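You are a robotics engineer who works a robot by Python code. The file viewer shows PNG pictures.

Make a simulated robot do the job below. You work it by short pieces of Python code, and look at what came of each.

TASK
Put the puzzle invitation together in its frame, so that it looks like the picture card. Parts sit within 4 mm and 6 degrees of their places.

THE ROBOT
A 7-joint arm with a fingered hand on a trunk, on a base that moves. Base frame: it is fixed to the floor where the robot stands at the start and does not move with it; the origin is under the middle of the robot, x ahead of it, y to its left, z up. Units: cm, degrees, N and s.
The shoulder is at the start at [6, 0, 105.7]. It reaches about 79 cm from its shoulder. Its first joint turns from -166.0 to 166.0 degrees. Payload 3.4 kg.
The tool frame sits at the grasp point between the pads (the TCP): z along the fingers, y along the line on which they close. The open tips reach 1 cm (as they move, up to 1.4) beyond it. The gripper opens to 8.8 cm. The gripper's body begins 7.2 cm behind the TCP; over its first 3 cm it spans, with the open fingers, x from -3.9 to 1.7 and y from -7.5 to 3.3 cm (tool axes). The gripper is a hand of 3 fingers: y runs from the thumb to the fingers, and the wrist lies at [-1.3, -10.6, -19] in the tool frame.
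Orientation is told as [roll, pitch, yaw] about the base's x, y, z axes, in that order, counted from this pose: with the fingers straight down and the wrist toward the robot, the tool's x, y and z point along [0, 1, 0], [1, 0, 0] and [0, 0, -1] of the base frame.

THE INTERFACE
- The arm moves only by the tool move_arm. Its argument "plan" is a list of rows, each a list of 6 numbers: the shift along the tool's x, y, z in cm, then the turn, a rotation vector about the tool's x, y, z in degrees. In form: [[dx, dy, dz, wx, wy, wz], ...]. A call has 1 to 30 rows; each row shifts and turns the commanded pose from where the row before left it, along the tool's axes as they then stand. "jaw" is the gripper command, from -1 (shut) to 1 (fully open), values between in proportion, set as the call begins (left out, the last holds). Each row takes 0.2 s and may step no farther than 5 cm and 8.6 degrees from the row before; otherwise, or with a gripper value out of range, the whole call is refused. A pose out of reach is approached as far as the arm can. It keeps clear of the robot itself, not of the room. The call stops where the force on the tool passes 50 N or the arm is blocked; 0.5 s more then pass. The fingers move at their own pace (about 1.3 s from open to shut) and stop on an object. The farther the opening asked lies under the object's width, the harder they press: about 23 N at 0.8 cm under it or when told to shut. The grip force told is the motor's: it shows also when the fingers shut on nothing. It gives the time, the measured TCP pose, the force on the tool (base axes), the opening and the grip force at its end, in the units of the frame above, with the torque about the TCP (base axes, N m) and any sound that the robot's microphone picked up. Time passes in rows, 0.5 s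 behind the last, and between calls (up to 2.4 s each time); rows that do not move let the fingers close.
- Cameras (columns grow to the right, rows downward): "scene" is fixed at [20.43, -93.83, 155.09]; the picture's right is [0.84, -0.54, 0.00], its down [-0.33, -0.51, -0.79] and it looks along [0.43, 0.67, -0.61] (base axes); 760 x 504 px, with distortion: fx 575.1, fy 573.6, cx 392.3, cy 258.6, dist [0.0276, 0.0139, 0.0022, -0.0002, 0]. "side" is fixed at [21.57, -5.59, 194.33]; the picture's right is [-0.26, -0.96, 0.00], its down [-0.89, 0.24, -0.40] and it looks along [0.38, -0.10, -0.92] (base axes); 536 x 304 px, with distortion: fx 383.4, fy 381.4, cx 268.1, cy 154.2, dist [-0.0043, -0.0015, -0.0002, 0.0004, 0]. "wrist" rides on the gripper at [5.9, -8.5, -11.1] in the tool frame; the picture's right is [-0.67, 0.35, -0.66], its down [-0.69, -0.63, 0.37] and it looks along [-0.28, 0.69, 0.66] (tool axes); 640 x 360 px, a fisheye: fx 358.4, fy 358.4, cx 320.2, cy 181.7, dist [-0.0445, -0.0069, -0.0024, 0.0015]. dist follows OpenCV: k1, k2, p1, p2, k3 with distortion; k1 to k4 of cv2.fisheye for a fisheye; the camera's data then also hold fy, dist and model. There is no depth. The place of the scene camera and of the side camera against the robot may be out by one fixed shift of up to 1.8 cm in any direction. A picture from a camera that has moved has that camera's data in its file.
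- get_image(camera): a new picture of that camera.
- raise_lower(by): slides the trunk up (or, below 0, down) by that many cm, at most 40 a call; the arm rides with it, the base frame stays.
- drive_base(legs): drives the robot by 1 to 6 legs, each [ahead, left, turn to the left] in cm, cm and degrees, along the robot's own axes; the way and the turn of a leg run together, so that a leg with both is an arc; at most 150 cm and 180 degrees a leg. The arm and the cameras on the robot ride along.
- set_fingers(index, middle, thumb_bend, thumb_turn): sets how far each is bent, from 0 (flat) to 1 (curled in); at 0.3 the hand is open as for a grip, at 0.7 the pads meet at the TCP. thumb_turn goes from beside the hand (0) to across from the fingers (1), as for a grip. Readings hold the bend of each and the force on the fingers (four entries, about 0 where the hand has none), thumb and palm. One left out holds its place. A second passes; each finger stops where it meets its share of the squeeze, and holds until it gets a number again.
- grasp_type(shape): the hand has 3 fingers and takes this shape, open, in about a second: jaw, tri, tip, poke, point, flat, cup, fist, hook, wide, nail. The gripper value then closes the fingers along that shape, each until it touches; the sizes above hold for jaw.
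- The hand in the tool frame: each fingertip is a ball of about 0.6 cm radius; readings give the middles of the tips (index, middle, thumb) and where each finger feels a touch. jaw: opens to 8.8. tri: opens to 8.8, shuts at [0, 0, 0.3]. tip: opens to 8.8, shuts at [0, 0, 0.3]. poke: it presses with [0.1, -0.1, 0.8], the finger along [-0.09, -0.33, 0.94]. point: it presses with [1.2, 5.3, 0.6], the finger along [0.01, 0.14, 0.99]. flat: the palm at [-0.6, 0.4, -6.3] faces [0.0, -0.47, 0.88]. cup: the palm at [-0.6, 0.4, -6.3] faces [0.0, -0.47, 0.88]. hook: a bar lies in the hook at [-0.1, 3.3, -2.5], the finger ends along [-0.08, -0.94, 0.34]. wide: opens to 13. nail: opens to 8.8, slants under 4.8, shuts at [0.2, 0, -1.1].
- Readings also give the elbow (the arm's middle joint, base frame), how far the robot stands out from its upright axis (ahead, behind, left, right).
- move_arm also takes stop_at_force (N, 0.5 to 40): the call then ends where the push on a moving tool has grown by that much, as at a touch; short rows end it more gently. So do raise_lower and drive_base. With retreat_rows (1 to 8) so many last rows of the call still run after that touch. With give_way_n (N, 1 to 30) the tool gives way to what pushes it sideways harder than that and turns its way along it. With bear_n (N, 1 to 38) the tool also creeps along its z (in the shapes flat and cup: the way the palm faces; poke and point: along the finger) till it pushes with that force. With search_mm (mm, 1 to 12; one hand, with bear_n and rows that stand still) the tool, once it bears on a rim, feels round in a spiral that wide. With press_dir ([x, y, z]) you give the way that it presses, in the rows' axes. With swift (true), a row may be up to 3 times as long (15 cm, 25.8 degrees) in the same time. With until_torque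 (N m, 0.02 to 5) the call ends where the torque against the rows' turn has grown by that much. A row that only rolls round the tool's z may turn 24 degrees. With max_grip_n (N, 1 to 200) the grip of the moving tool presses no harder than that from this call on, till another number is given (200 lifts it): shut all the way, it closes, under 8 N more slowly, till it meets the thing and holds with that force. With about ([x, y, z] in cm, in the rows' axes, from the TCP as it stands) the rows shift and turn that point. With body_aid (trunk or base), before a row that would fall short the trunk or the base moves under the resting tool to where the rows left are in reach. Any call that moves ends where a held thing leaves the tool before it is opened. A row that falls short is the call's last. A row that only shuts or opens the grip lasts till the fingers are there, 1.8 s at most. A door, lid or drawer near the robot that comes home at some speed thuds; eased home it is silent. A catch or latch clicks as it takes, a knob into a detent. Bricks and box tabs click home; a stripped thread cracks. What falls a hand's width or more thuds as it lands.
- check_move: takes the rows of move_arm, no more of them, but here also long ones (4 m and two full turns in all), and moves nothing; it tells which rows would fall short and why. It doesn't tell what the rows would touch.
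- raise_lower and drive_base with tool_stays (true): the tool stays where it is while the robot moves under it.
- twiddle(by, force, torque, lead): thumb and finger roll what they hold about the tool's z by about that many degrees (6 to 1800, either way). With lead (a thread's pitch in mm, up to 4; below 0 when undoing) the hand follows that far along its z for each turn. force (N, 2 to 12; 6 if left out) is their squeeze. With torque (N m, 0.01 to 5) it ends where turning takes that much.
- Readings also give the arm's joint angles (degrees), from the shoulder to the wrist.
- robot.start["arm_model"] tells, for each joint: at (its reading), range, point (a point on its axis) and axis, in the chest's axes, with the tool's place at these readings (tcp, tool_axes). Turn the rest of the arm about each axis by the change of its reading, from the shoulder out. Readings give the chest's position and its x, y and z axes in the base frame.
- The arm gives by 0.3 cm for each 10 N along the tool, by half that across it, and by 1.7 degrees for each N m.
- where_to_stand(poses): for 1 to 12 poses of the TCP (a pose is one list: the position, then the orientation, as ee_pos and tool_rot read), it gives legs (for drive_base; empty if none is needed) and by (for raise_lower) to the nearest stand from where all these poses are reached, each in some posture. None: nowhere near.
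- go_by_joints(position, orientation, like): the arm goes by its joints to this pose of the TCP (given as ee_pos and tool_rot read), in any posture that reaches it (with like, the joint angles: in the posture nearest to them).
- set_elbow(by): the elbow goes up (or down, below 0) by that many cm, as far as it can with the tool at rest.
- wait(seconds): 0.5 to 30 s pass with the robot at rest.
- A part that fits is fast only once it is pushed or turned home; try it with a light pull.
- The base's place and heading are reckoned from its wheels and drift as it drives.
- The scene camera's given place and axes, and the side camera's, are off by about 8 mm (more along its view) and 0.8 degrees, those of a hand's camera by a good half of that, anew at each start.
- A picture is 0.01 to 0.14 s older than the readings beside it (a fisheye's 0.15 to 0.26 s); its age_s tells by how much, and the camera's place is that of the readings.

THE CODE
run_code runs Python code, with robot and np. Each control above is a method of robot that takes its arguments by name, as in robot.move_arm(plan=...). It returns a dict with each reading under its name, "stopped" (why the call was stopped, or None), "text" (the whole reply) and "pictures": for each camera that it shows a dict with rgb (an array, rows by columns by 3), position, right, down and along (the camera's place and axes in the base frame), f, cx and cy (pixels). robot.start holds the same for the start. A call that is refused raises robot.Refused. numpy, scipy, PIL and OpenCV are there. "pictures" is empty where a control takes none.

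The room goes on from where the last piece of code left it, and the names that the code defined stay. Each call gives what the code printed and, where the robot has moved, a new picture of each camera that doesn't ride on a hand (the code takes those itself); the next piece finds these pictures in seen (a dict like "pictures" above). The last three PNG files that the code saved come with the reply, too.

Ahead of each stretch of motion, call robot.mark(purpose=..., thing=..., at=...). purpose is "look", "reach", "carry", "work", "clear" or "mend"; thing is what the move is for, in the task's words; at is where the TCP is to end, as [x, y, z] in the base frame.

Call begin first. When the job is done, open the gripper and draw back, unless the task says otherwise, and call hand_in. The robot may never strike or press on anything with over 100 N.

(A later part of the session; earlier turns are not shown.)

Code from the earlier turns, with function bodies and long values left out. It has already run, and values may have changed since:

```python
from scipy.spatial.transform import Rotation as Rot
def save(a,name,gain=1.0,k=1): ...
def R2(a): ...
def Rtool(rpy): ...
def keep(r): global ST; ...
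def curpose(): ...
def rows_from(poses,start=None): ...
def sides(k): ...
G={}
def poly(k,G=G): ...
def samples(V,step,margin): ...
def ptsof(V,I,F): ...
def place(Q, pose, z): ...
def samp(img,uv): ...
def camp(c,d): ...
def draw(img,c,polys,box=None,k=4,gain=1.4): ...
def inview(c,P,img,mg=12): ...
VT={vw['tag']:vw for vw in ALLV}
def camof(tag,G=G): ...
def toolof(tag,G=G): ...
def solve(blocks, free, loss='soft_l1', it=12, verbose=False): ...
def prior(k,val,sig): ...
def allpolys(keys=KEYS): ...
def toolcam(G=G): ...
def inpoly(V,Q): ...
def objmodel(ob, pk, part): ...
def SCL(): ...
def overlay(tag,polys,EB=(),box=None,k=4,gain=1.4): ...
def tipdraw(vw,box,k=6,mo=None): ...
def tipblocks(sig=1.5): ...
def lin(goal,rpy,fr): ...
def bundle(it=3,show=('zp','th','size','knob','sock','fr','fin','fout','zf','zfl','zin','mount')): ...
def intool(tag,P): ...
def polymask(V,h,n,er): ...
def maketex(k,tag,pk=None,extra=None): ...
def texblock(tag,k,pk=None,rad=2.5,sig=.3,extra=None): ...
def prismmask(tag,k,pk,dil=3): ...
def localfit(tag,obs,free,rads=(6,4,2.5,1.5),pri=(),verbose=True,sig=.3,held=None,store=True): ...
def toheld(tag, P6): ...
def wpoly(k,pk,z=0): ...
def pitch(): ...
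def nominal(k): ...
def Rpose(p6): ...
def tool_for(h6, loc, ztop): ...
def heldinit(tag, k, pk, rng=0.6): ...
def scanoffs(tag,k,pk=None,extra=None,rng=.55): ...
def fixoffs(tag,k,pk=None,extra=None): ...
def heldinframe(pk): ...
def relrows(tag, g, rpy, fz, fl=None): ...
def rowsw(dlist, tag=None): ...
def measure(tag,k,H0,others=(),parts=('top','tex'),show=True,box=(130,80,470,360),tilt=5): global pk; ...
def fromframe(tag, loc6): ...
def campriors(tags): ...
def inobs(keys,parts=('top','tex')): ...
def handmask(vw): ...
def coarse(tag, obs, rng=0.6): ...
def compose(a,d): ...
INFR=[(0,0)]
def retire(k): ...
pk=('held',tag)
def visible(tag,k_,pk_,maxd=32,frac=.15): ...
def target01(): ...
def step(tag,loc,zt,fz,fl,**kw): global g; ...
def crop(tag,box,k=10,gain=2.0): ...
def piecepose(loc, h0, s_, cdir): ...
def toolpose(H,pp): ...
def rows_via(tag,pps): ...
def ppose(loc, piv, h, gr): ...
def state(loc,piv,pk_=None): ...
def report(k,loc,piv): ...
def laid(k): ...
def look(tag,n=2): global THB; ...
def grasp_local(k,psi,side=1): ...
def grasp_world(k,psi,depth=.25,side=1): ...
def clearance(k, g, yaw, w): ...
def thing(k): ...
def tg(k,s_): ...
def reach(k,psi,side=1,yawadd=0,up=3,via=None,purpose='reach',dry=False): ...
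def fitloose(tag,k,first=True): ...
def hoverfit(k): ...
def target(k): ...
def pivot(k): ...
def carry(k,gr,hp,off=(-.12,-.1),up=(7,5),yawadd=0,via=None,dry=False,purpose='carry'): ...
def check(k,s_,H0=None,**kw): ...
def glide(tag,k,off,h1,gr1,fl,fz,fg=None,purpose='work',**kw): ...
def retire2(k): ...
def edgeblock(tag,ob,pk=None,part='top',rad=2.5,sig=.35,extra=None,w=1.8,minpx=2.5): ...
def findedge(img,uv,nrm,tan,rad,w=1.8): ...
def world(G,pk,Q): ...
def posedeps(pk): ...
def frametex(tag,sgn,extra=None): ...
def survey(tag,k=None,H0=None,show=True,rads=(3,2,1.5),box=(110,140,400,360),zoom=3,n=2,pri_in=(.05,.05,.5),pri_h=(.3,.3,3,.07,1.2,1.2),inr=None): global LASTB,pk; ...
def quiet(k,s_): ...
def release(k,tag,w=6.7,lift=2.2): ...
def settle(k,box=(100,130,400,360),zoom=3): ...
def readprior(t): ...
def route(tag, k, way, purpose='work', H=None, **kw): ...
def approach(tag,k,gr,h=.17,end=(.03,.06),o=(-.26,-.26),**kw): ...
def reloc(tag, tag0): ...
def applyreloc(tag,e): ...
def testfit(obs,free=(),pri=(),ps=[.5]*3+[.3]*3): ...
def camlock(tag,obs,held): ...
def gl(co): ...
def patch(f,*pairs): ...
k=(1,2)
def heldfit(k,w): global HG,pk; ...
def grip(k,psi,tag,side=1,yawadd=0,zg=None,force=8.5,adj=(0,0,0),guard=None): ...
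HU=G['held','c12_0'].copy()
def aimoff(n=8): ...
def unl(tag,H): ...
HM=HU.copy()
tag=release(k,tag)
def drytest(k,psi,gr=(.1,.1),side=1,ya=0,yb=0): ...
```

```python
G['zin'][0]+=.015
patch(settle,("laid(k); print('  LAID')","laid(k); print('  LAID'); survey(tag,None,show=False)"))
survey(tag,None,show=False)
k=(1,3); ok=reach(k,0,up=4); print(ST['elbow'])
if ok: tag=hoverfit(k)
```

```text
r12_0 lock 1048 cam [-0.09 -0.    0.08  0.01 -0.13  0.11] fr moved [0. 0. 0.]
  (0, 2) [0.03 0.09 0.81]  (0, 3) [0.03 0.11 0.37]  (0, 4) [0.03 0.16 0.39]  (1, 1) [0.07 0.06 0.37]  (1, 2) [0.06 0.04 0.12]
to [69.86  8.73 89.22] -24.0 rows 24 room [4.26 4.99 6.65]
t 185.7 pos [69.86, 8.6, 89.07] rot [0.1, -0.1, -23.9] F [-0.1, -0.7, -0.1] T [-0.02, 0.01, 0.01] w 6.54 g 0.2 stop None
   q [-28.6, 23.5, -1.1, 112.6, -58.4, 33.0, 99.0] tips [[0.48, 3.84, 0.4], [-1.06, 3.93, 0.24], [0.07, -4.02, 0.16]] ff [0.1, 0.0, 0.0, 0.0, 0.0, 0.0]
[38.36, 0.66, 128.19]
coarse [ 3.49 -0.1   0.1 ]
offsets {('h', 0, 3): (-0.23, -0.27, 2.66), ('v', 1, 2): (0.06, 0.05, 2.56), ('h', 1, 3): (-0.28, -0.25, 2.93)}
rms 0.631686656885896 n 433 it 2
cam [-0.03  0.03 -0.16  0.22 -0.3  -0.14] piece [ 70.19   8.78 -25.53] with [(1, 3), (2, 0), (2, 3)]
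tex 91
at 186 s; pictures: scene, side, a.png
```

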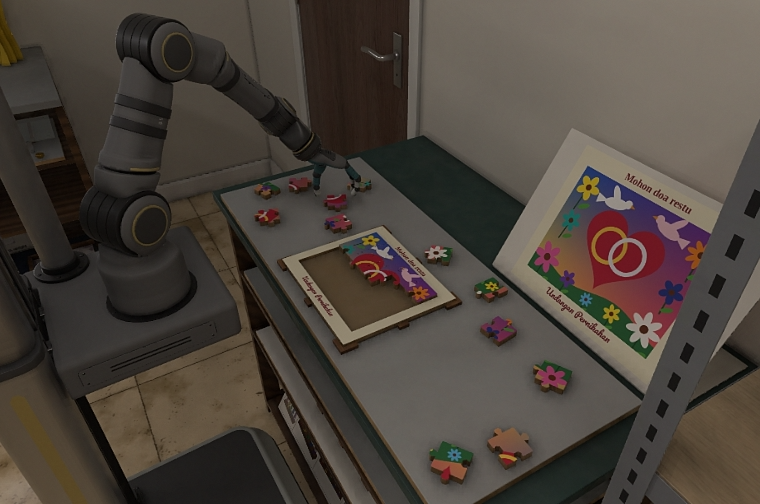

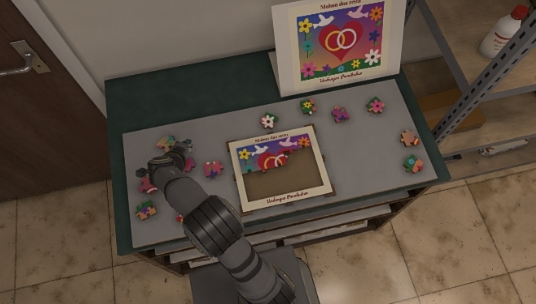

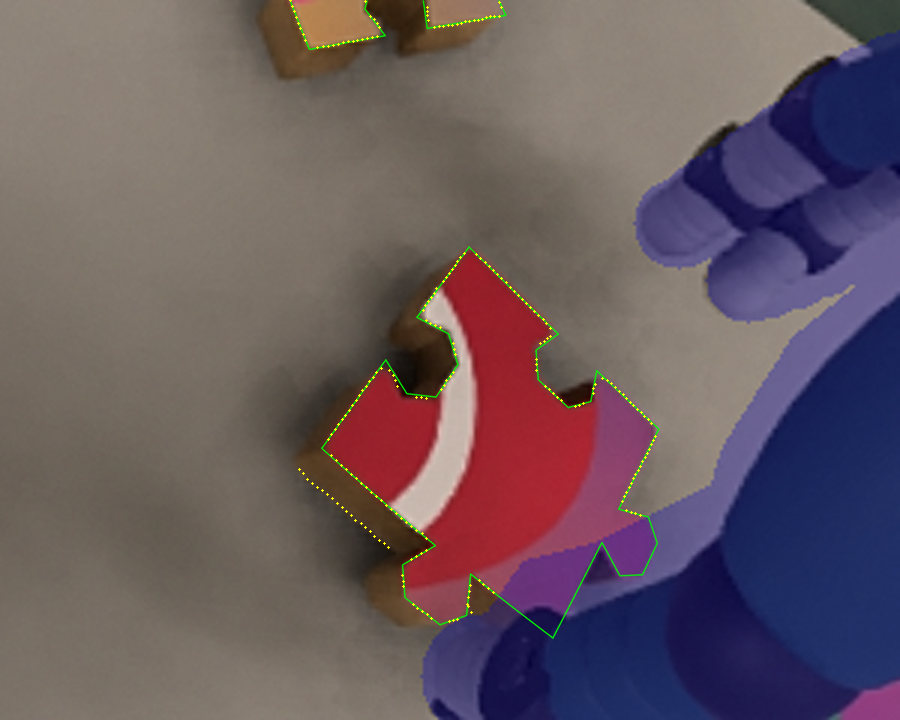

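```python
ok=grip(k,0,tag); print(ok)
g1=[.12,.12]
if ok: ok=carry(k,g1,.9,off=(-.3,-.3),up=(7,5))
if ok: tag=check(k,'c',H0=HG,box=(0,0,640,360),zoom=2); HU=G[pk].copy(); print(np.round(aimoff(),2))
```

```text
t 187.7 pos [69.85, 8.81, 87.18] rot [0.0, 0.3, -24.4] F [1.3, 0.1, -0.3] T [-0.01, -0.02, 0.0] w 6.54 g 0.1 stop None
   q [-30.0, 26.7, -2.3, 112.4, -60.9, 31.5, 103.4] tips [[0.48, 3.84, 0.4], [-1.06, 3.93, 0.24], [0.07, -4.02, 0.16]] ff [0.0, 0.1, 0.0, 0.2, 0.1, 0.1]
to go [-0.016  0.084  0.48 ]
t 189.4 pos [69.87, 8.57, 86.6] rot [0.1, 0.4, -24.5] F [-0.4, 0.0, 0.5] T [-0.02, -0.02, 0.0] w 4.89 g 8.4 stop None
   q [-30.2, 27.4, -2.8, 112.6, -61.8, 30.8, 104.5] tips [[0.49, 3.09, 0.36], [-0.91, 3.16, 0.34], [-0.04, -3.01, 0.28]] ff [4.3, 3.7, 0.0, 0.0, 7.9, 0.0]
held [ 0.54  0.26 -1.66  0.02 -0.09 -0.07] depth [0.38 0.36 0.3 ] score 180
True
to [ 62.68 -24.05  88.8 ] [ 6.8 -7.  -0.5] rows 14 3.43
t 192.9 pos [62.52, -24.13, 88.96] rot [6.7, -6.7, -0.6] F [0.5, -0.6, 0.2] T [0.02, 0.0, 0.0] w 4.83 g 8.6 stop None
   q [34.8, 17.9, -8.5, 126.8, -93.7, -34.6, 65.1] tips [[0.49, 3.09, 0.36], [-0.91, 3.16, 0.34], [-0.04, -3.01, 0.28]] ff [4.2, 3.2, 0.0, 0.1, 7.6, 0.0]
c13_0 lock 927 cam [-0.05 -0.04 -0.03  0.04 -0.15 -0.04] fr moved [0. 0. 0.]
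  (0, 0) [ 0.01 -0.    0.08]  (0, 1) [ 0.01  0.04 -0.34]*  (0, 2) [-0.01  0.06  0.07]  (0, 3) [-0.02  0.06  0.34]*  (1, 0) [ 0.03  0.01 -0.22]  (1, 1) [ 0.05  0.07 -0.09]  (1, 2) [ 0.02  0.   -0.01]*
  held [ 0.55  0.23 -1.34  0.   -0.75  0.08] sd [0.008 0.005 0.068 0.01 ] score 164 [('top', 98), ('tex', 85), ('bot', 20)]
  off [-0.436 -0.409 -0.119] h 0.954 slope [0.115 0.107] corners TR,TL,BL,BR [0.69 1.18 0.68 0.19]
[[ 0.06  0.2  -0.1 ]
 [-0.02  0.2  -0.03]
 [ 0.06  0.24 -0.1 ]]
at 193 s; pictures: scene, side, a.png
```

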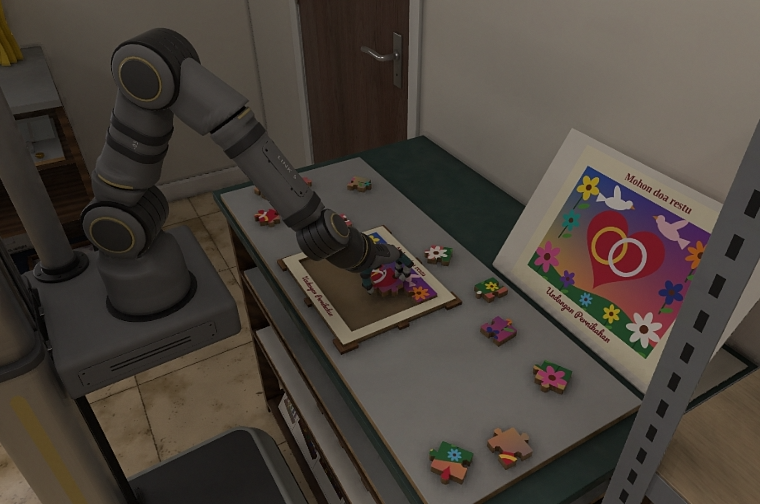

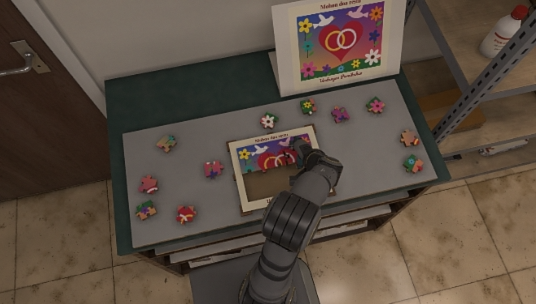

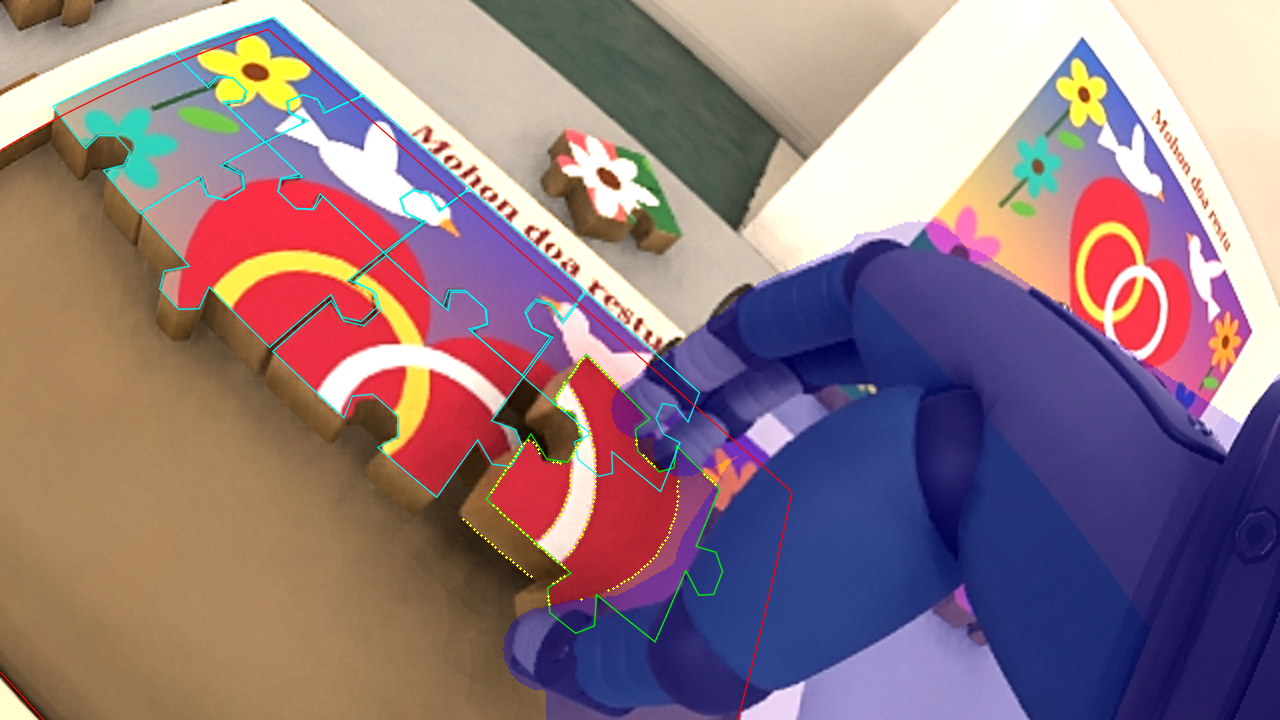

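```python
def aim(tag): 
    a_=aimoff(4).mean(0)+np.array(ST['ee_pos'])-toolof(tag)[1]; print('  aim-actual',np.round(a_,2)); return a_
print(target(k)-nominal(k))
r=approach(tag,k,g1,h=.17,end=(0,0),o=(-.26,-.26)); tag=check(k,'d'); unl(tag,HU); aim(tag)
```

```text
[0.00025582 0.02629123 0.0820964 ]
t 195.1 pos [63.0, -23.63, 88.01] rot [7.2, -7.1, -1.0] F [-0.6, -1.6, -0.2] T [-0.03, -0.04, 0.01] w 4.9 g 8.6 stop None
   q [34.6, 19.6, -7.6, 127.1, -89.7, -34.3, 61.8] tips [[0.49, 3.09, 0.36], [-0.91, 3.16, 0.34], [-0.04, -3.01, 0.28]] ff [4.3, 3.1, 0.0, 0.1, 7.8, 0.1]
d13_0 lock 844 cam [-0.1  -0.01 -0.01  0.02 -0.16  0.07] fr moved [0. 0. 0.]
  (0, 0) [-0.    0.01 -0.16]  (0, 1) [-0.    0.06 -0.5 ]  (0, 2) [-0.01  0.09 -0.07]  (0, 3) [-0.02  0.07  0.27]  (1, 0) [ 0.01  0.01 -0.26]  (1, 1) [ 0.02  0.07 -0.11]  (1, 2) [ 0.04  0.11 -0.12]*
  held [ 0.56  0.21 -0.93 -0.   -0.75 -0.2 ] sd [0.01  0.006 0.075 0.012] score 131 [('top', 93), ('tex', 84)]
  off [-0.082  0.088  0.019] h 0.088 slope [0.128 0.115] corners TR,TL,BL,BR [-0.18  0.33 -0.22 -0.74]
  unloaded [-0.087  0.103 -0.351] 0.089 [0.122 0.116]
  aim-actual [0.14 0.09 0.04]
at 195 s; pictures: scene, side, a.png
```

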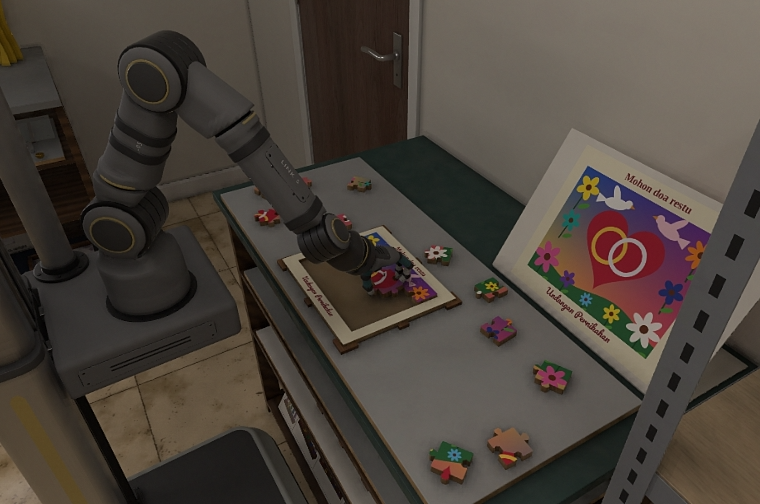

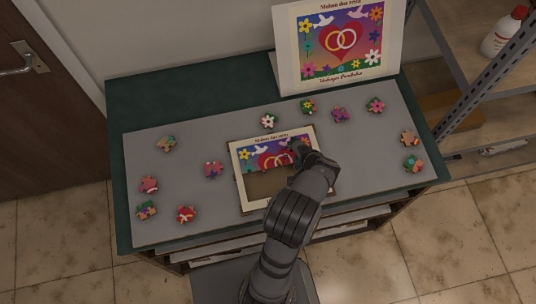

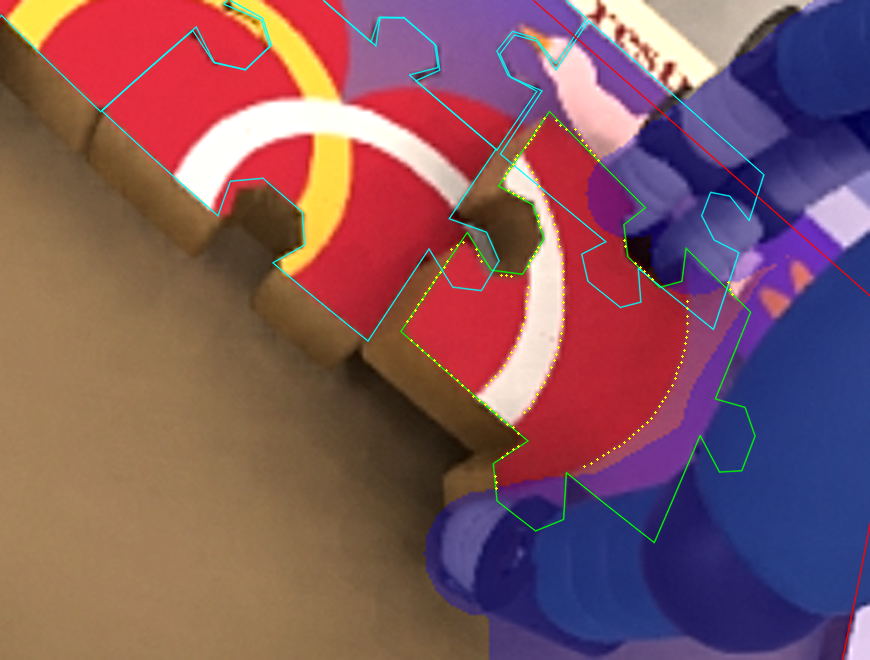

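```python
r=route(tag,k,[(-.04,.03,.09,g1),(-.01,-.01,.06,g1)],H=HU); tag=check(k,'e',H0=HU); unl(tag,HU); aim(tag)
```

```text
t 196.1 pos [63.03, -23.56, 87.96] rot [7.2, -7.1, -0.9] F [-2.1, 0.7, -0.9] T [0.01, -0.04, 0.03] w 4.9 g 8.1 stop None
   q [34.6, 19.9, -7.6, 126.7, -89.9, -34.4, 62.1] tips [[0.49, 3.09, 0.36], [-0.91, 3.16, 0.34], [0.16, -2.98, 0.31]] ff [4.2, 2.6, 0.0, 0.0, 8.0, 0.1]
e13_0 lock 1021 cam [-0.07 -0.09  0.05  0.02 -0.19 -0.03] fr moved [0. 0. 0.]
  (0, 0) [-0.    0.01 -0.22]  (0, 1) [-0.    0.06 -0.55]  (0, 2) [-0.01  0.09 -0.08]  (0, 3) [0.   0.1  0.31]  (1, 0) [ 0.02  0.02 -0.27]  (1, 1) [ 0.03  0.07 -0.13]  (1, 2) [ 0.04  0.12 -0.17]
  held [ 0.52  0.25 -2.24  0.   -1.55 -0.07] sd [0.009 0.006 0.071 0.011] score 136 [('top', 89), ('tex', 83)]
  off [ 0.026  0.039 -1.224] h 0.044 slope [0.123 0.104] corners TR,TL,BL,BR [-0.19  0.28 -0.26 -0.72]
  unloaded [ 0.018  0.051 -0.309] 0.068 [0.122 0.116]
  aim-actual [ 0.08 -0.02  0.02]
at 196 s; pictures: scene, side, a.png
```

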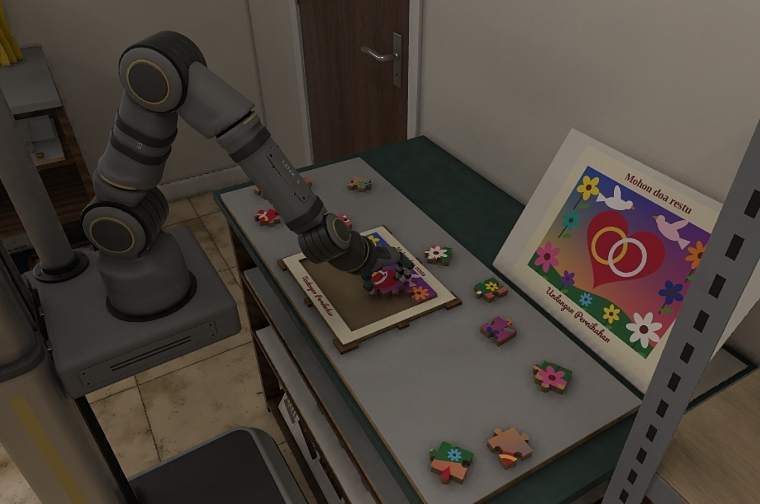

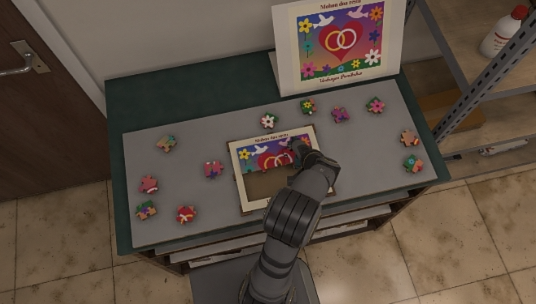

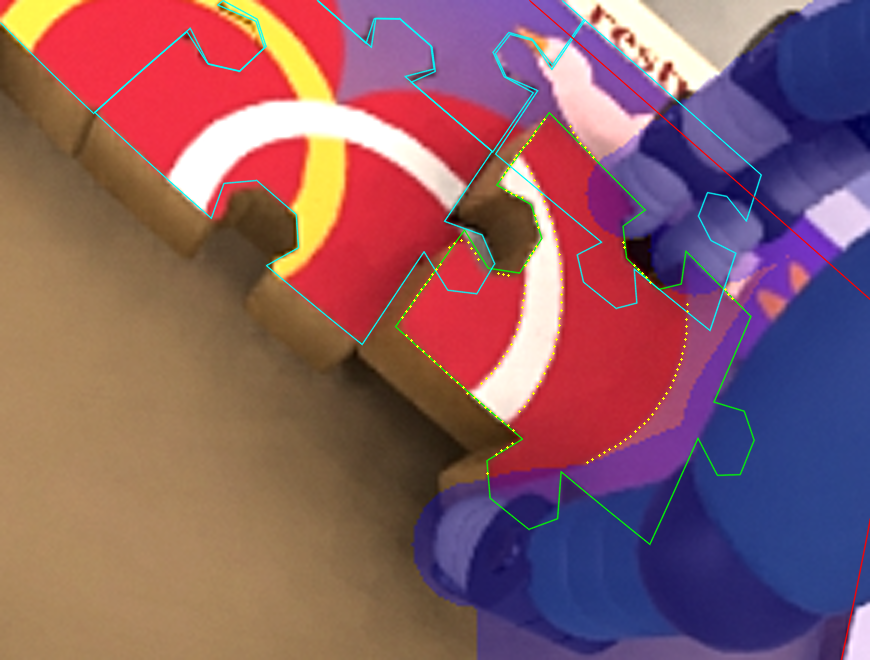

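```python
r=route(tag,k,[(-.04,.02,-.02,(.115,.11)),(-.05,.01,-.12,(.1,.095)),(-.05,.01,-.2,(.085,.08))],H=HU,stop_at_force=3.5); tag=check(k,'f',H0=HU); unl(tag,HU); aim(tag)
```

```text
t 197.5 pos [63.02, -23.7, 88.06] rot [6.2, -5.8, -1.1] F [0.0, -0.6, 1.1] T [-0.03, -0.03, -0.05] w 4.79 g 8.5 stop stopped in row 5: the force on the tool changed by as much as was asked; the commanded pose now lies on the row's line, as far along as the tool got
   q [33.6, 19.2, -7.7, 126.6, -91.6, -32.2, 64.2] tips [[0.49, 3.14, 0.3], [-0.8, 3.12, 0.38], [-0.03, -3.01, 0.34]] ff [4.7, 3.3, 0.1, 0.1, 7.6, 0.0]
f13_0 lock 981 cam [-0.07 -0.06  0.   -0.04 -0.17 -0.04] fr moved [0. 0. 0.]
  (0, 0) [-0.    0.01 -0.21]  (0, 1) [-0.01  0.06 -0.55]  (0, 2) [-0.02  0.1  -0.13]  (0, 3) [-0.02  0.09  0.21]  (1, 0) [ 0.01  0.01 -0.26]  (1, 1) [ 0.02  0.08 -0.15]  (1, 2) [ 0.03  0.12 -0.16]
  held [ 0.53  0.24 -1.48  0.    1.09 -0.29] sd [0.009 0.006 0.07  0.012] score 142 [('top', 93), ('tex', 85)]
  off [ 0.016 -0.017 -0.664] h 0.108 slope [0.106 0.128] corners TR,TL,BL,BR [-0.25  0.33 -0.14 -0.71]
  unloaded [ 0.031 -0.048 -0.478] 0.039 [0.1   0.095]
  aim-actual [ 0.03 -0.02 -0.03]
at 198 s; pictures: scene, side, a.png
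```

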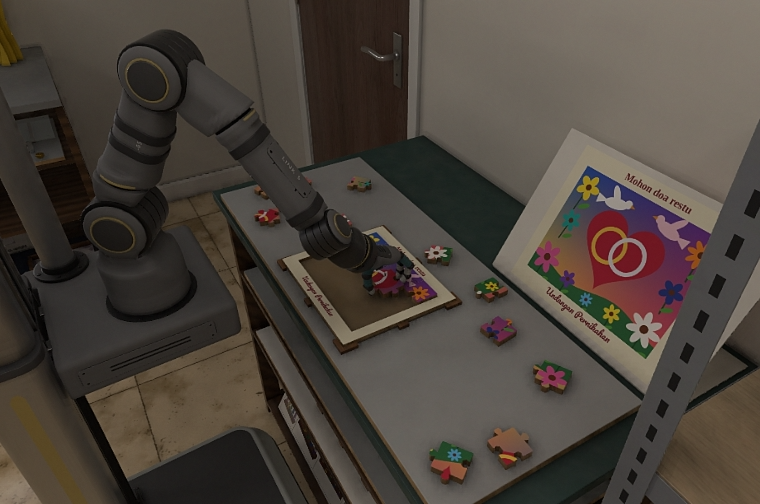

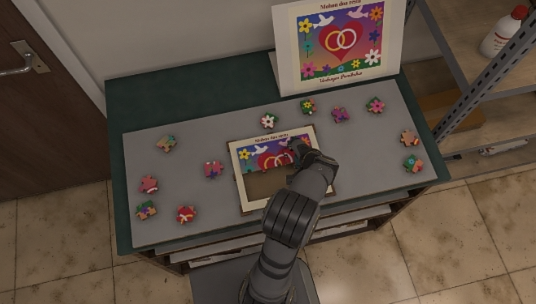

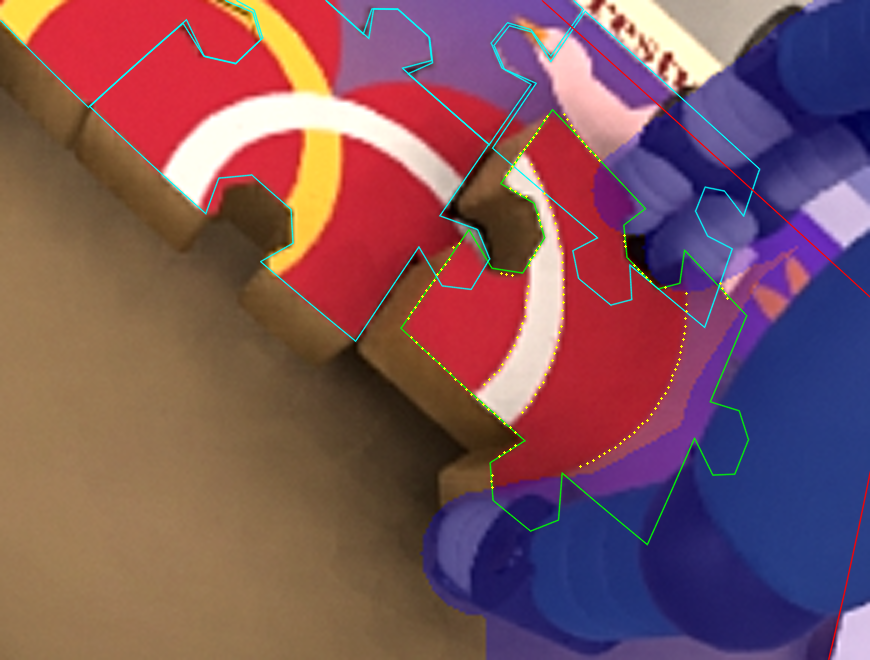

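```python
r=route(tag,k,[(-.0,-.03,.11,(.1,.105)),(-.06,-.02,.08,(.1,.105)),(-.06,-.02,-.04,(.095,.1)),(-.055,-.02,-.17,(.085,.085))],H=HU,stop_at_force=3.5); tag=check(k,'f',H0=HU); unl(tag,HU); aim(tag)
```

```text
t 199.1 pos [63.02, -23.73, 88.05] rot [6.2, -5.6, -0.7] F [-0.4, 0.2, 0.8] T [-0.03, -0.01, -0.01] w 4.79 g 9.0 stop stopped in row 5: the force on the tool changed by as much as was asked; the commanded pose now lies on the row's line, as far along as the tool got
   q [33.6, 19.4, -7.8, 126.3, -92.5, -32.6, 64.7] tips [[0.49, 3.14, 0.3], [-0.85, 3.13, 0.28], [-0.03, -3.01, 0.34]] ff [4.5, 3.8, 0.0, 0.0, 8.0, 0.0]
f13_1 lock 986 cam [-0.08  0.01  0.02 -0.1  -0.2  -0.07] fr moved [0. 0. 0.]
  (0, 0) [-0.    0.01 -0.18]  (0, 1) [-0.01  0.06 -0.54]  (0, 2) [-0.02  0.09 -0.25]  (0, 3) [-0.02  0.09  0.32]  (1, 0) [ 0.01  0.01 -0.23]  (1, 1) [ 0.02  0.07 -0.17]  (1, 2) [ 0.03  0.12 -0.17]
  held [ 0.53  0.24 -1.48  0.02  0.75 -0.38] sd [0.009 0.006 0.069 0.011] score 139 [('top', 95), ('tex', 85)]
  off [-0.007 -0.016 -0.342] h 0.107 slope [0.105 0.122] corners TR,TL,BL,BR [-0.23  0.32 -0.13 -0.68]
  unloaded [ 0.006 -0.046 -0.152] 0.036 [0.097 0.096]
  aim-actual [ 0.02 -0.   -0.01]
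at 199 s; pictures: scene, side, a.png
```

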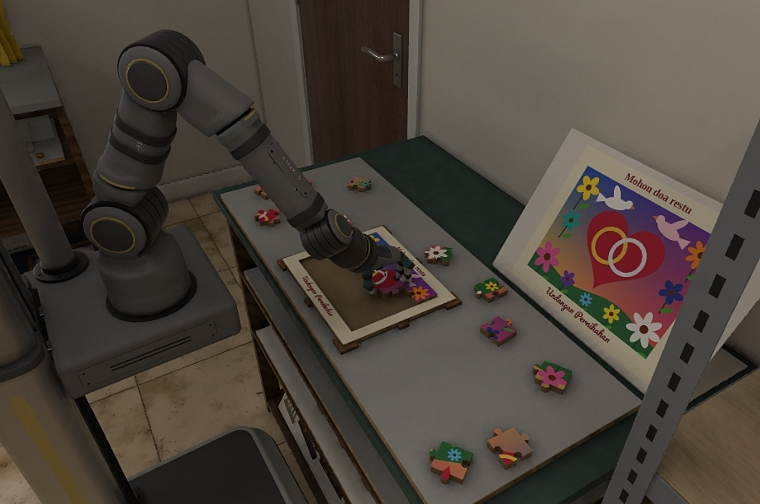

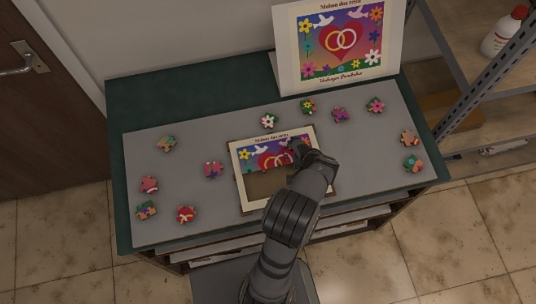

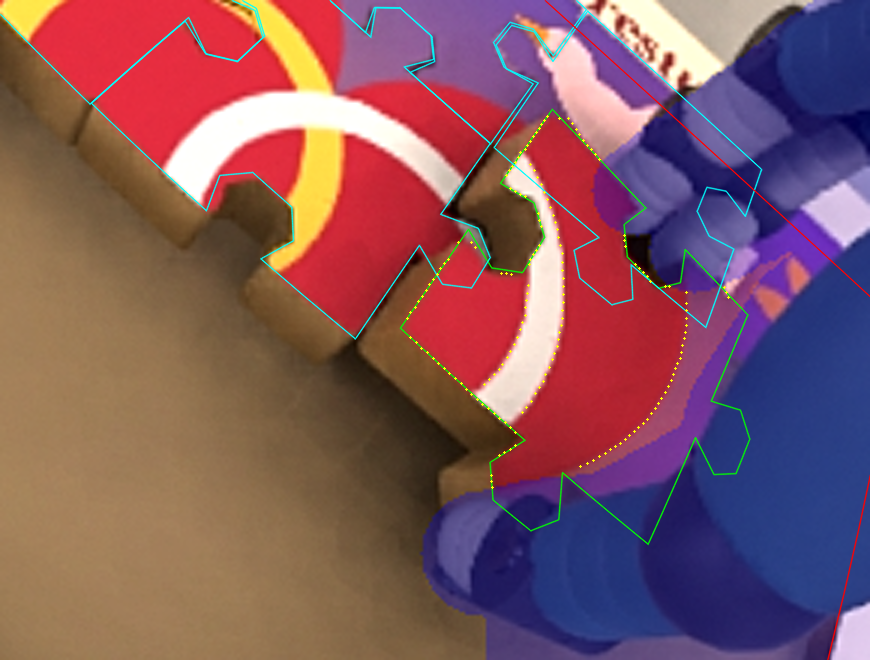

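```python
def tipsh(tag):
    R,p=toolof(tag); t_=p+np.array(VT[tag]['st']['fingertips'])@R.T; return np.round(t_[:,2]-G['zin'][0],2)
for t_ in['f04_0','f11_0','f12_0','d13_0','e13_0','f13_0','f13_1']: print(t_,tipsh(t_),VT[t_]['st']['force'],VT[t_]['st']['finger forces'])
def underside(tag,k,name='b.png'):
    from PIL import Image,ImageDraw
    sc=120; im=Image.new('RGB',(900,900),'white'); dr=ImageDraw.Draw(im); c=nominal(k)[:2]
    f=lambda Q:[(450-(b-c[1])*sc,450-(a-c[0])*sc) for a,b in Q]
    tof=lambda P:(P[:,:2]-G['fr'][:2])@R2(G['fr'][2])
    for q in INFR: dr.polygon(f(tof(wpoly(q,('in',q)))),fill=(200,200,200),outline='black')
    V=poly(k); Q=ptsof(V,*samples(V,.03,0))[0]; P=world(G,('held',tag),np.c_[Q,np.full(len(Q),-G['th'][0])]); h=P[:,2]-G['zin'][0]
    for (u,v),hh in zip(f(tof(P)),h): dr.ellipse([u-1,v-1,u+1,v+1],fill='blue' if hh<-.07 else 'red' if hh<.03 else 'green')
    R,p=toolof(tag)
    for u,v in f(tof(p+np.array(VT[tag]['st']['fingertips'])@R.T)): dr.ellipse([u-8,v-8,u+8,v+8],outline='magenta')
    im.save(name)
underside(tag,k)
save(overlay(tag,[(wpoly(k,pk,-G['th'][0]),(0,255,0))],(),(210,190,370,320),6,1.8),'a.png')
save(overlay(tag,[],(),(210,190,370,320),6,2.5),'c.png')
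```

```text
f04_0 [0.37 0.55 0.76] [1.3, -0.8, 1.5] [5.0, 3.3, 0.0, 0.0, 9.5, 0.1]
f11_0 [0.73 0.83 0.06] [0.0, -1.2, 3.1] [7.8, 2.6, 0.0, 0.1, 8.0, 0.1]
f12_0 [0.24 0.14 0.8 ] [-1.8, 0.3, 1.6] [5.3, 3.6, 0.0, 0.1, 8.0, 0.1]
d13_0 [0.97 0.82 0.21] [-0.6, -1.6, -0.2] [4.3, 3.1, 0.0, 0.1, 7.8, 0.1]
e13_0 [0.95 0.8  0.19] [-2.1, 0.7, -0.9] [4.2, 2.6, 0.0, 0.0, 8.0, 0.1]
f13_0 [0.98 0.76 0.24] [0.0, -0.6, 1.1] [4.7, 3.3, 0.1, 0.1, 7.6, 0.0]
f13_1 [0.97 0.84 0.25] [-0.4, 0.2, 0.8] [4.5, 3.8, 0.0, 0.0, 8.0, 0.0]
at 199 s; pictures: b.png, a.png, c.png
```

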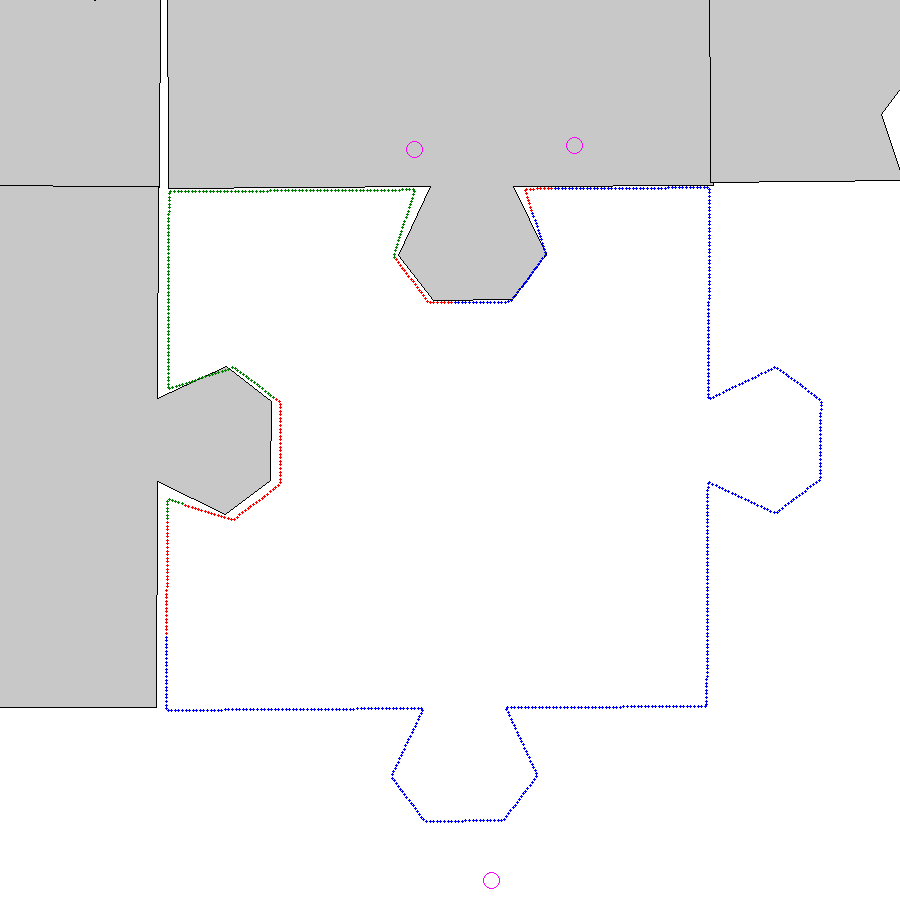

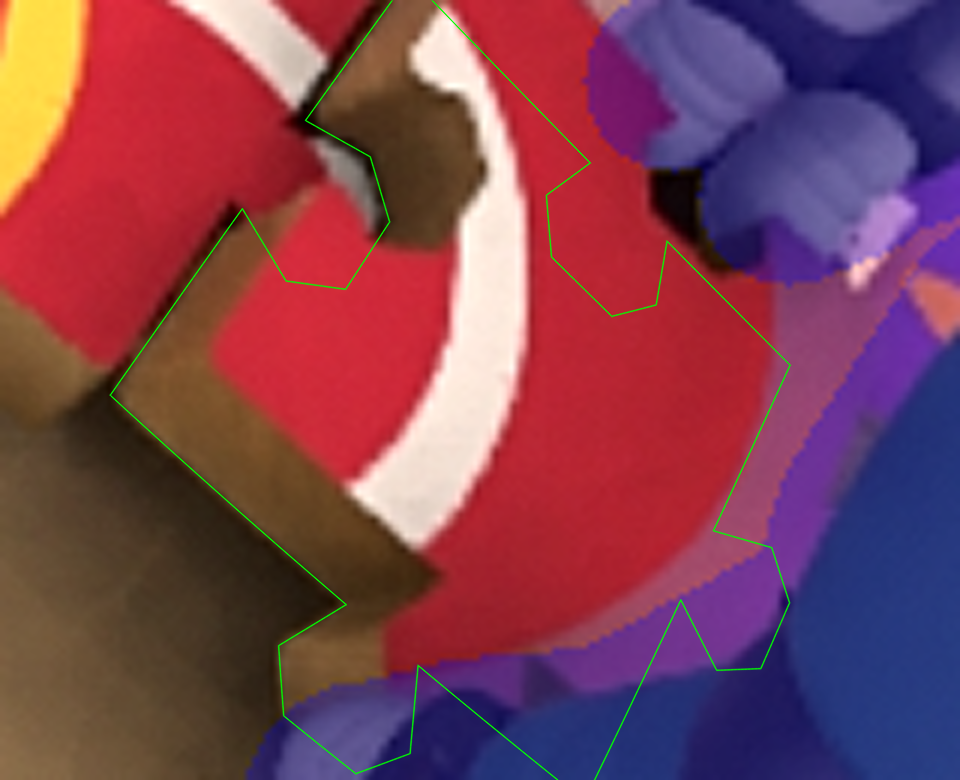

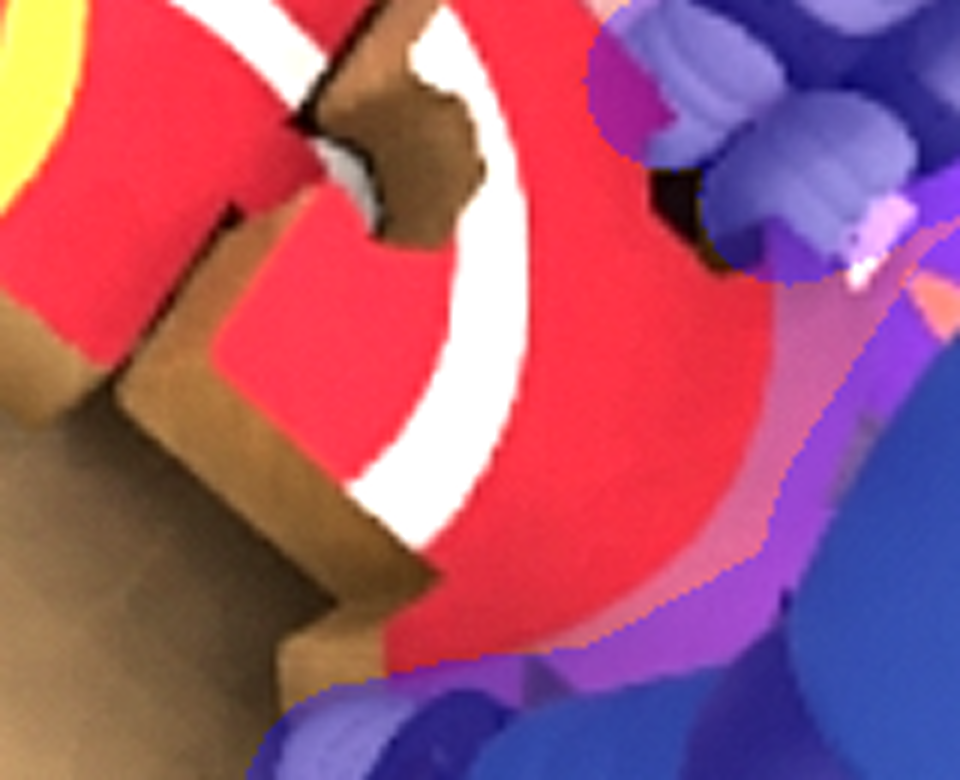

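```python
r=route(tag,k,[(.0,.015,.09,(.105,.11)),(.0,.02,-.02,(.105,.08)),(.0,.02,-.12,(.105,.045)),(.0,.02,-.19,(.105,.02))],stop_at_force=3.5); tag=check(k,'f'); unl(tag,HU); print(tipsh(tag))
```

```text
t 200.7 pos [63.07, -23.58, 87.87] rot [0.0, -5.4, -0.1] F [-0.6, -0.4, 1.3] T [-0.03, -0.08, 0.01] w 4.79 g 8.5 stop None
   q [31.7, 17.1, -6.7, 129.2, -85.2, -26.3, 55.7] tips [[0.49, 3.14, 0.3], [-0.85, 3.13, 0.28], [-0.03, -3.01, 0.34]] ff [4.8, 4.9, 0.0, 0.1, 7.7, 0.0]
f13_2 lock 801 cam [-0.14 -0.04  0.02 -0.01 -0.13 -0.08] fr moved [0. 0. 0.]
  (0, 0) [-0.    0.02 -0.24]  (0, 1) [-0.    0.06 -0.49]  (0, 2) [-0.    0.1  -0.03]  (0, 3) [-0.01  0.09  0.49]  (1, 0) [ 0.02  0.01 -0.21]  (1, 1) [ 0.03  0.07 -0.15]  (1, 2) [ 0.04  0.11 -0.29]
  held [ 0.53  0.23 -1.41  0.02  1.33 -0.34] sd [0.009 0.006 0.068 0.011] score 146 [('top', 94), ('tex', 85)]
  off [-0.005  0.007  0.246] h -0.212 slope [0.102 0.025] corners TR,TL,BL,BR [-0.16 -0.05 -0.49 -0.6 ]
  unloaded [ 0.008 -0.035  0.323] -0.297 [ 0.095 -0.011]
[0.79 0.81 0.16]
at 201 s; pictures: scene, side, a.png
```

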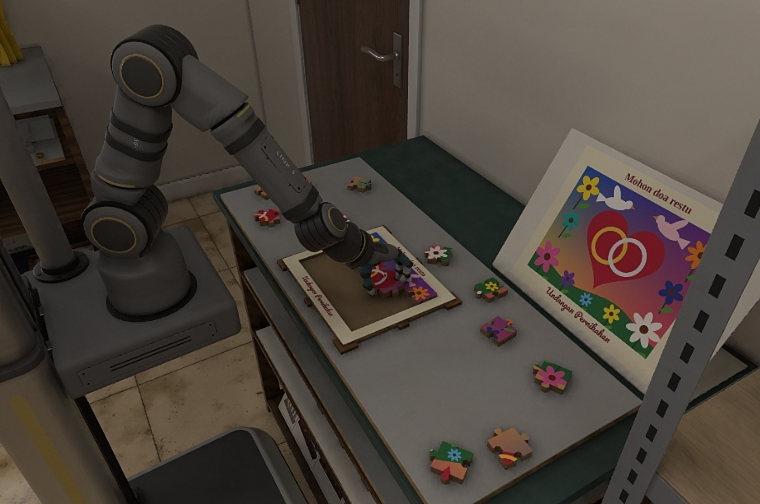

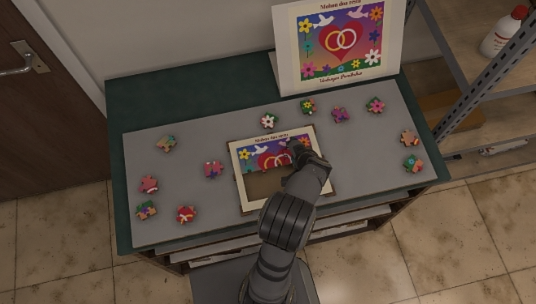

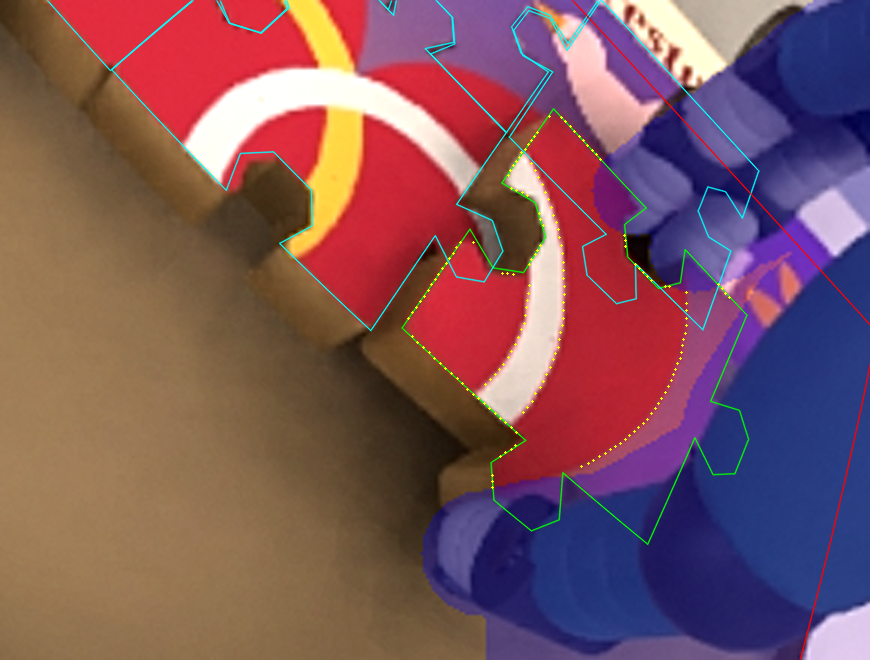

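```python
tag=release(k,tag)
print(sides((1,4)))
drytest((1,4),-90,side=1); drytest((1,4),-90,side=-1); drytest((1,4),180,yb=-360); drytest((1,4),180,ya=-360,yb=-360); print(G[1,4],G['v',1,3],G['h',0,4],G['h',1,4])
```

```text
t 203.5 pos [63.11, -23.71, 90.14] rot [0.2, 0.3, 0.0] F [-0.7, -0.8, -0.5] T [-0.02, -0.01, 0.01] w 6.8 g 0.2 stop None
   q [26.9, 14.0, -9.7, 125.2, -111.7, -24.7, 84.6] tips [[0.51, 4.02, 0.18], [-0.91, 3.9, 0.3], [-0.11, -4.05, 0.26]] ff [0.0, 0.0, 0.1, 0.0, 0.0, 0.1]
r13_0 lock 945 cam [-0.03  0.06  0.01  0.02 -0.22 -0.19] fr moved [0. 0. 0.]
  (0, 0) [ 0.01  0.02 -0.16]  (0, 1) [ 0.01  0.07 -0.54]  (0, 2) [-0.01  0.1  -0.22]  (0, 3) [-0.02  0.09  0.24]  (0, 4) [-0.03  0.11  0.11]*  (1, 0) [ 0.02  0.02 -0.22]  (1, 1) [ 0.03  0.08 -0.07]  (1, 2) [ 0.    0.09 -0.9 ]
  held [ 0.45  0.21 -1.98 -2.91 -0.51  0.07] sd [0.012 0.011 0.078 0.024] score 147 [('top', 81), ('tex', 91)]
  top corners over laid level [0.07 0.04 0.05 0.08] off nominal [-0.08  0.13 -0.25]
  LAID
r13_0 lock 1169 cam [-0.03  0.05 -0.01  0.09 -0.24 -0.16] fr moved [0. 0. 0.]
  (0, 0) [ 0.01  0.02 -0.16]  (0, 1) [ 0.01  0.06 -0.56]  (0, 2) [-0.01  0.1  -0.27]  (0, 3) [-0.02  0.09  0.19]  (0, 4) [-0.04  0.12 -0.04]  (1, 0) [ 0.03  0.01 -0.19]  (1, 1) [ 0.04  0.07 -0.07]  (1, 2) [ 0.    0.09 -0.89]  (1, 3) [-0.05  0.11 -0.25]
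[('T', (1, 0), (0, 1), 1, ('h', 0, 4)), ('L', (0, 1), (-1, 0), -1, ('v', 1, 3)), ('B', (-1, 0), (0, -1), -1, ('h', 1, 4)), ('R', (0, -1), (1, 0), 0, ('v', 1, 4))]
(1, 4) -90 yaws 0 -85 -92 room [5.13 5.01 3.73] would fall short: row 7, 8, 9, 10, 11, 12, 13, 14, 15, 16, 17, 18, 19 (row 7: joint 7 at its end (1 is at the shoulder); short by 2.9 cm and 11.0 degrees; another posture of the arm reaches the last pose; with body_aid the robot looks for a place from which the rows are in reach)
(1, 4) -90 yaws 0 -85 -92 room [4.87 4.85 5.28] would fall short: row 7, 8, 9, 10, 11, 12, 13, 14, 15, 16, 17, 18, 19 (row 7: joint 7 at its end (1 is at the shoulder); short by 2.3 cm and 9.0 degrees; another posture of the arm reaches the last pose; with body_aid the robot looks for a place from which the rows are in reach)
(1, 4) 180 yaws 0 -171 -177 room [7.87 8.62 5.76] would fall short: row 4, 5, 6, 7, 8, 9, 10, 11, 12, 13, 14, 15, 16, 17, 18, 19 (row 4: joint 7 at its end (1 is at the shoulder); short by 2.6 cm and 19.0 degrees; another posture of the arm reaches the last pose; with body_aid the robot looks for a place from which the rows are in reach)
(1, 4) 180 yaws 0 -531 -177 room [7.87 8.62 5.76] would fall short: row 2, 3, 4, 7, 8, 9, 10, 11, 12, 13 (row 2: joint 7 at its end (1 is at the shoulder); short by 2.8 cm and 67.0 degrees; another posture of the arm reaches the last pose; with body_aid the robot looks for a place from which the rows are in reach)
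[ 73.86764494 -42.75663396   4.80830814] [0.05263698] [0.20509802] [-0.40560679]
at 204 s; pictures: scene, side, a.png
```

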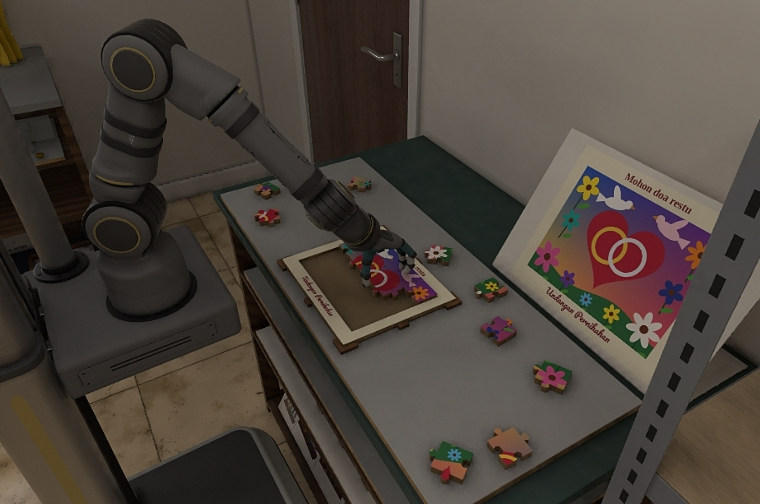

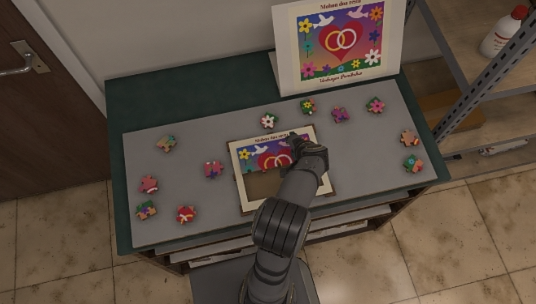

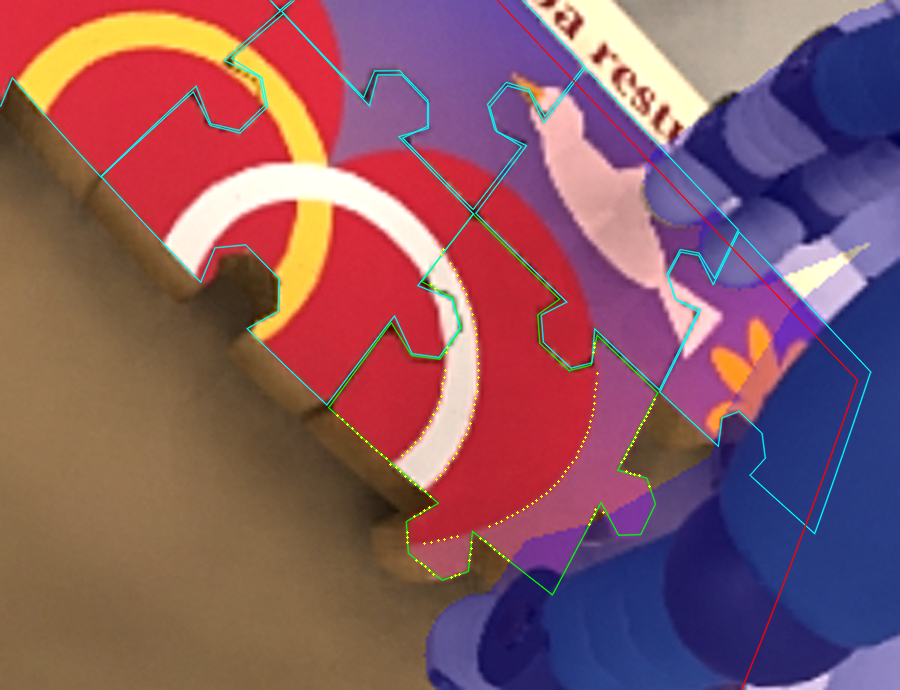

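```python
print(ST['chest position'],ST['chest axes'])
k=(1,4)
for sd_ in(1,-1): print(grasp_local(k,-90,sd_),grasp_world(k,-90,side=sd_))
print(grasp_local(k,180))
```

```text
[20.41, -5.66, 105.73] [[1.0, -0.0029, 0.0004], [0.0029, 1.0, -0.0002], [-0.0004, 0.0002, 1.0]]
(array([ 1.15263698, -0.2       ]), np.float64(-90.0), np.float64(4.537631115513343)) (array([ 75.03298994, -42.85931337,  86.62210106]), np.float64(-85.19169186182593), np.float64(4.537631115513343))
(array([-1.04736302, -0.2       ]), np.float64(-90.0), np.float64(4.537631115513343)) (array([ 72.84073236, -43.04372252,  86.62210106]), np.float64(-85.19169186182593), np.float64(4.537631115513343))
(array([ 0.275     , -0.21025438]), np.float64(184.45702826049472), np.float64(5.296268704380584))
at 204 s; pictures: none, as the robot has not moved
```

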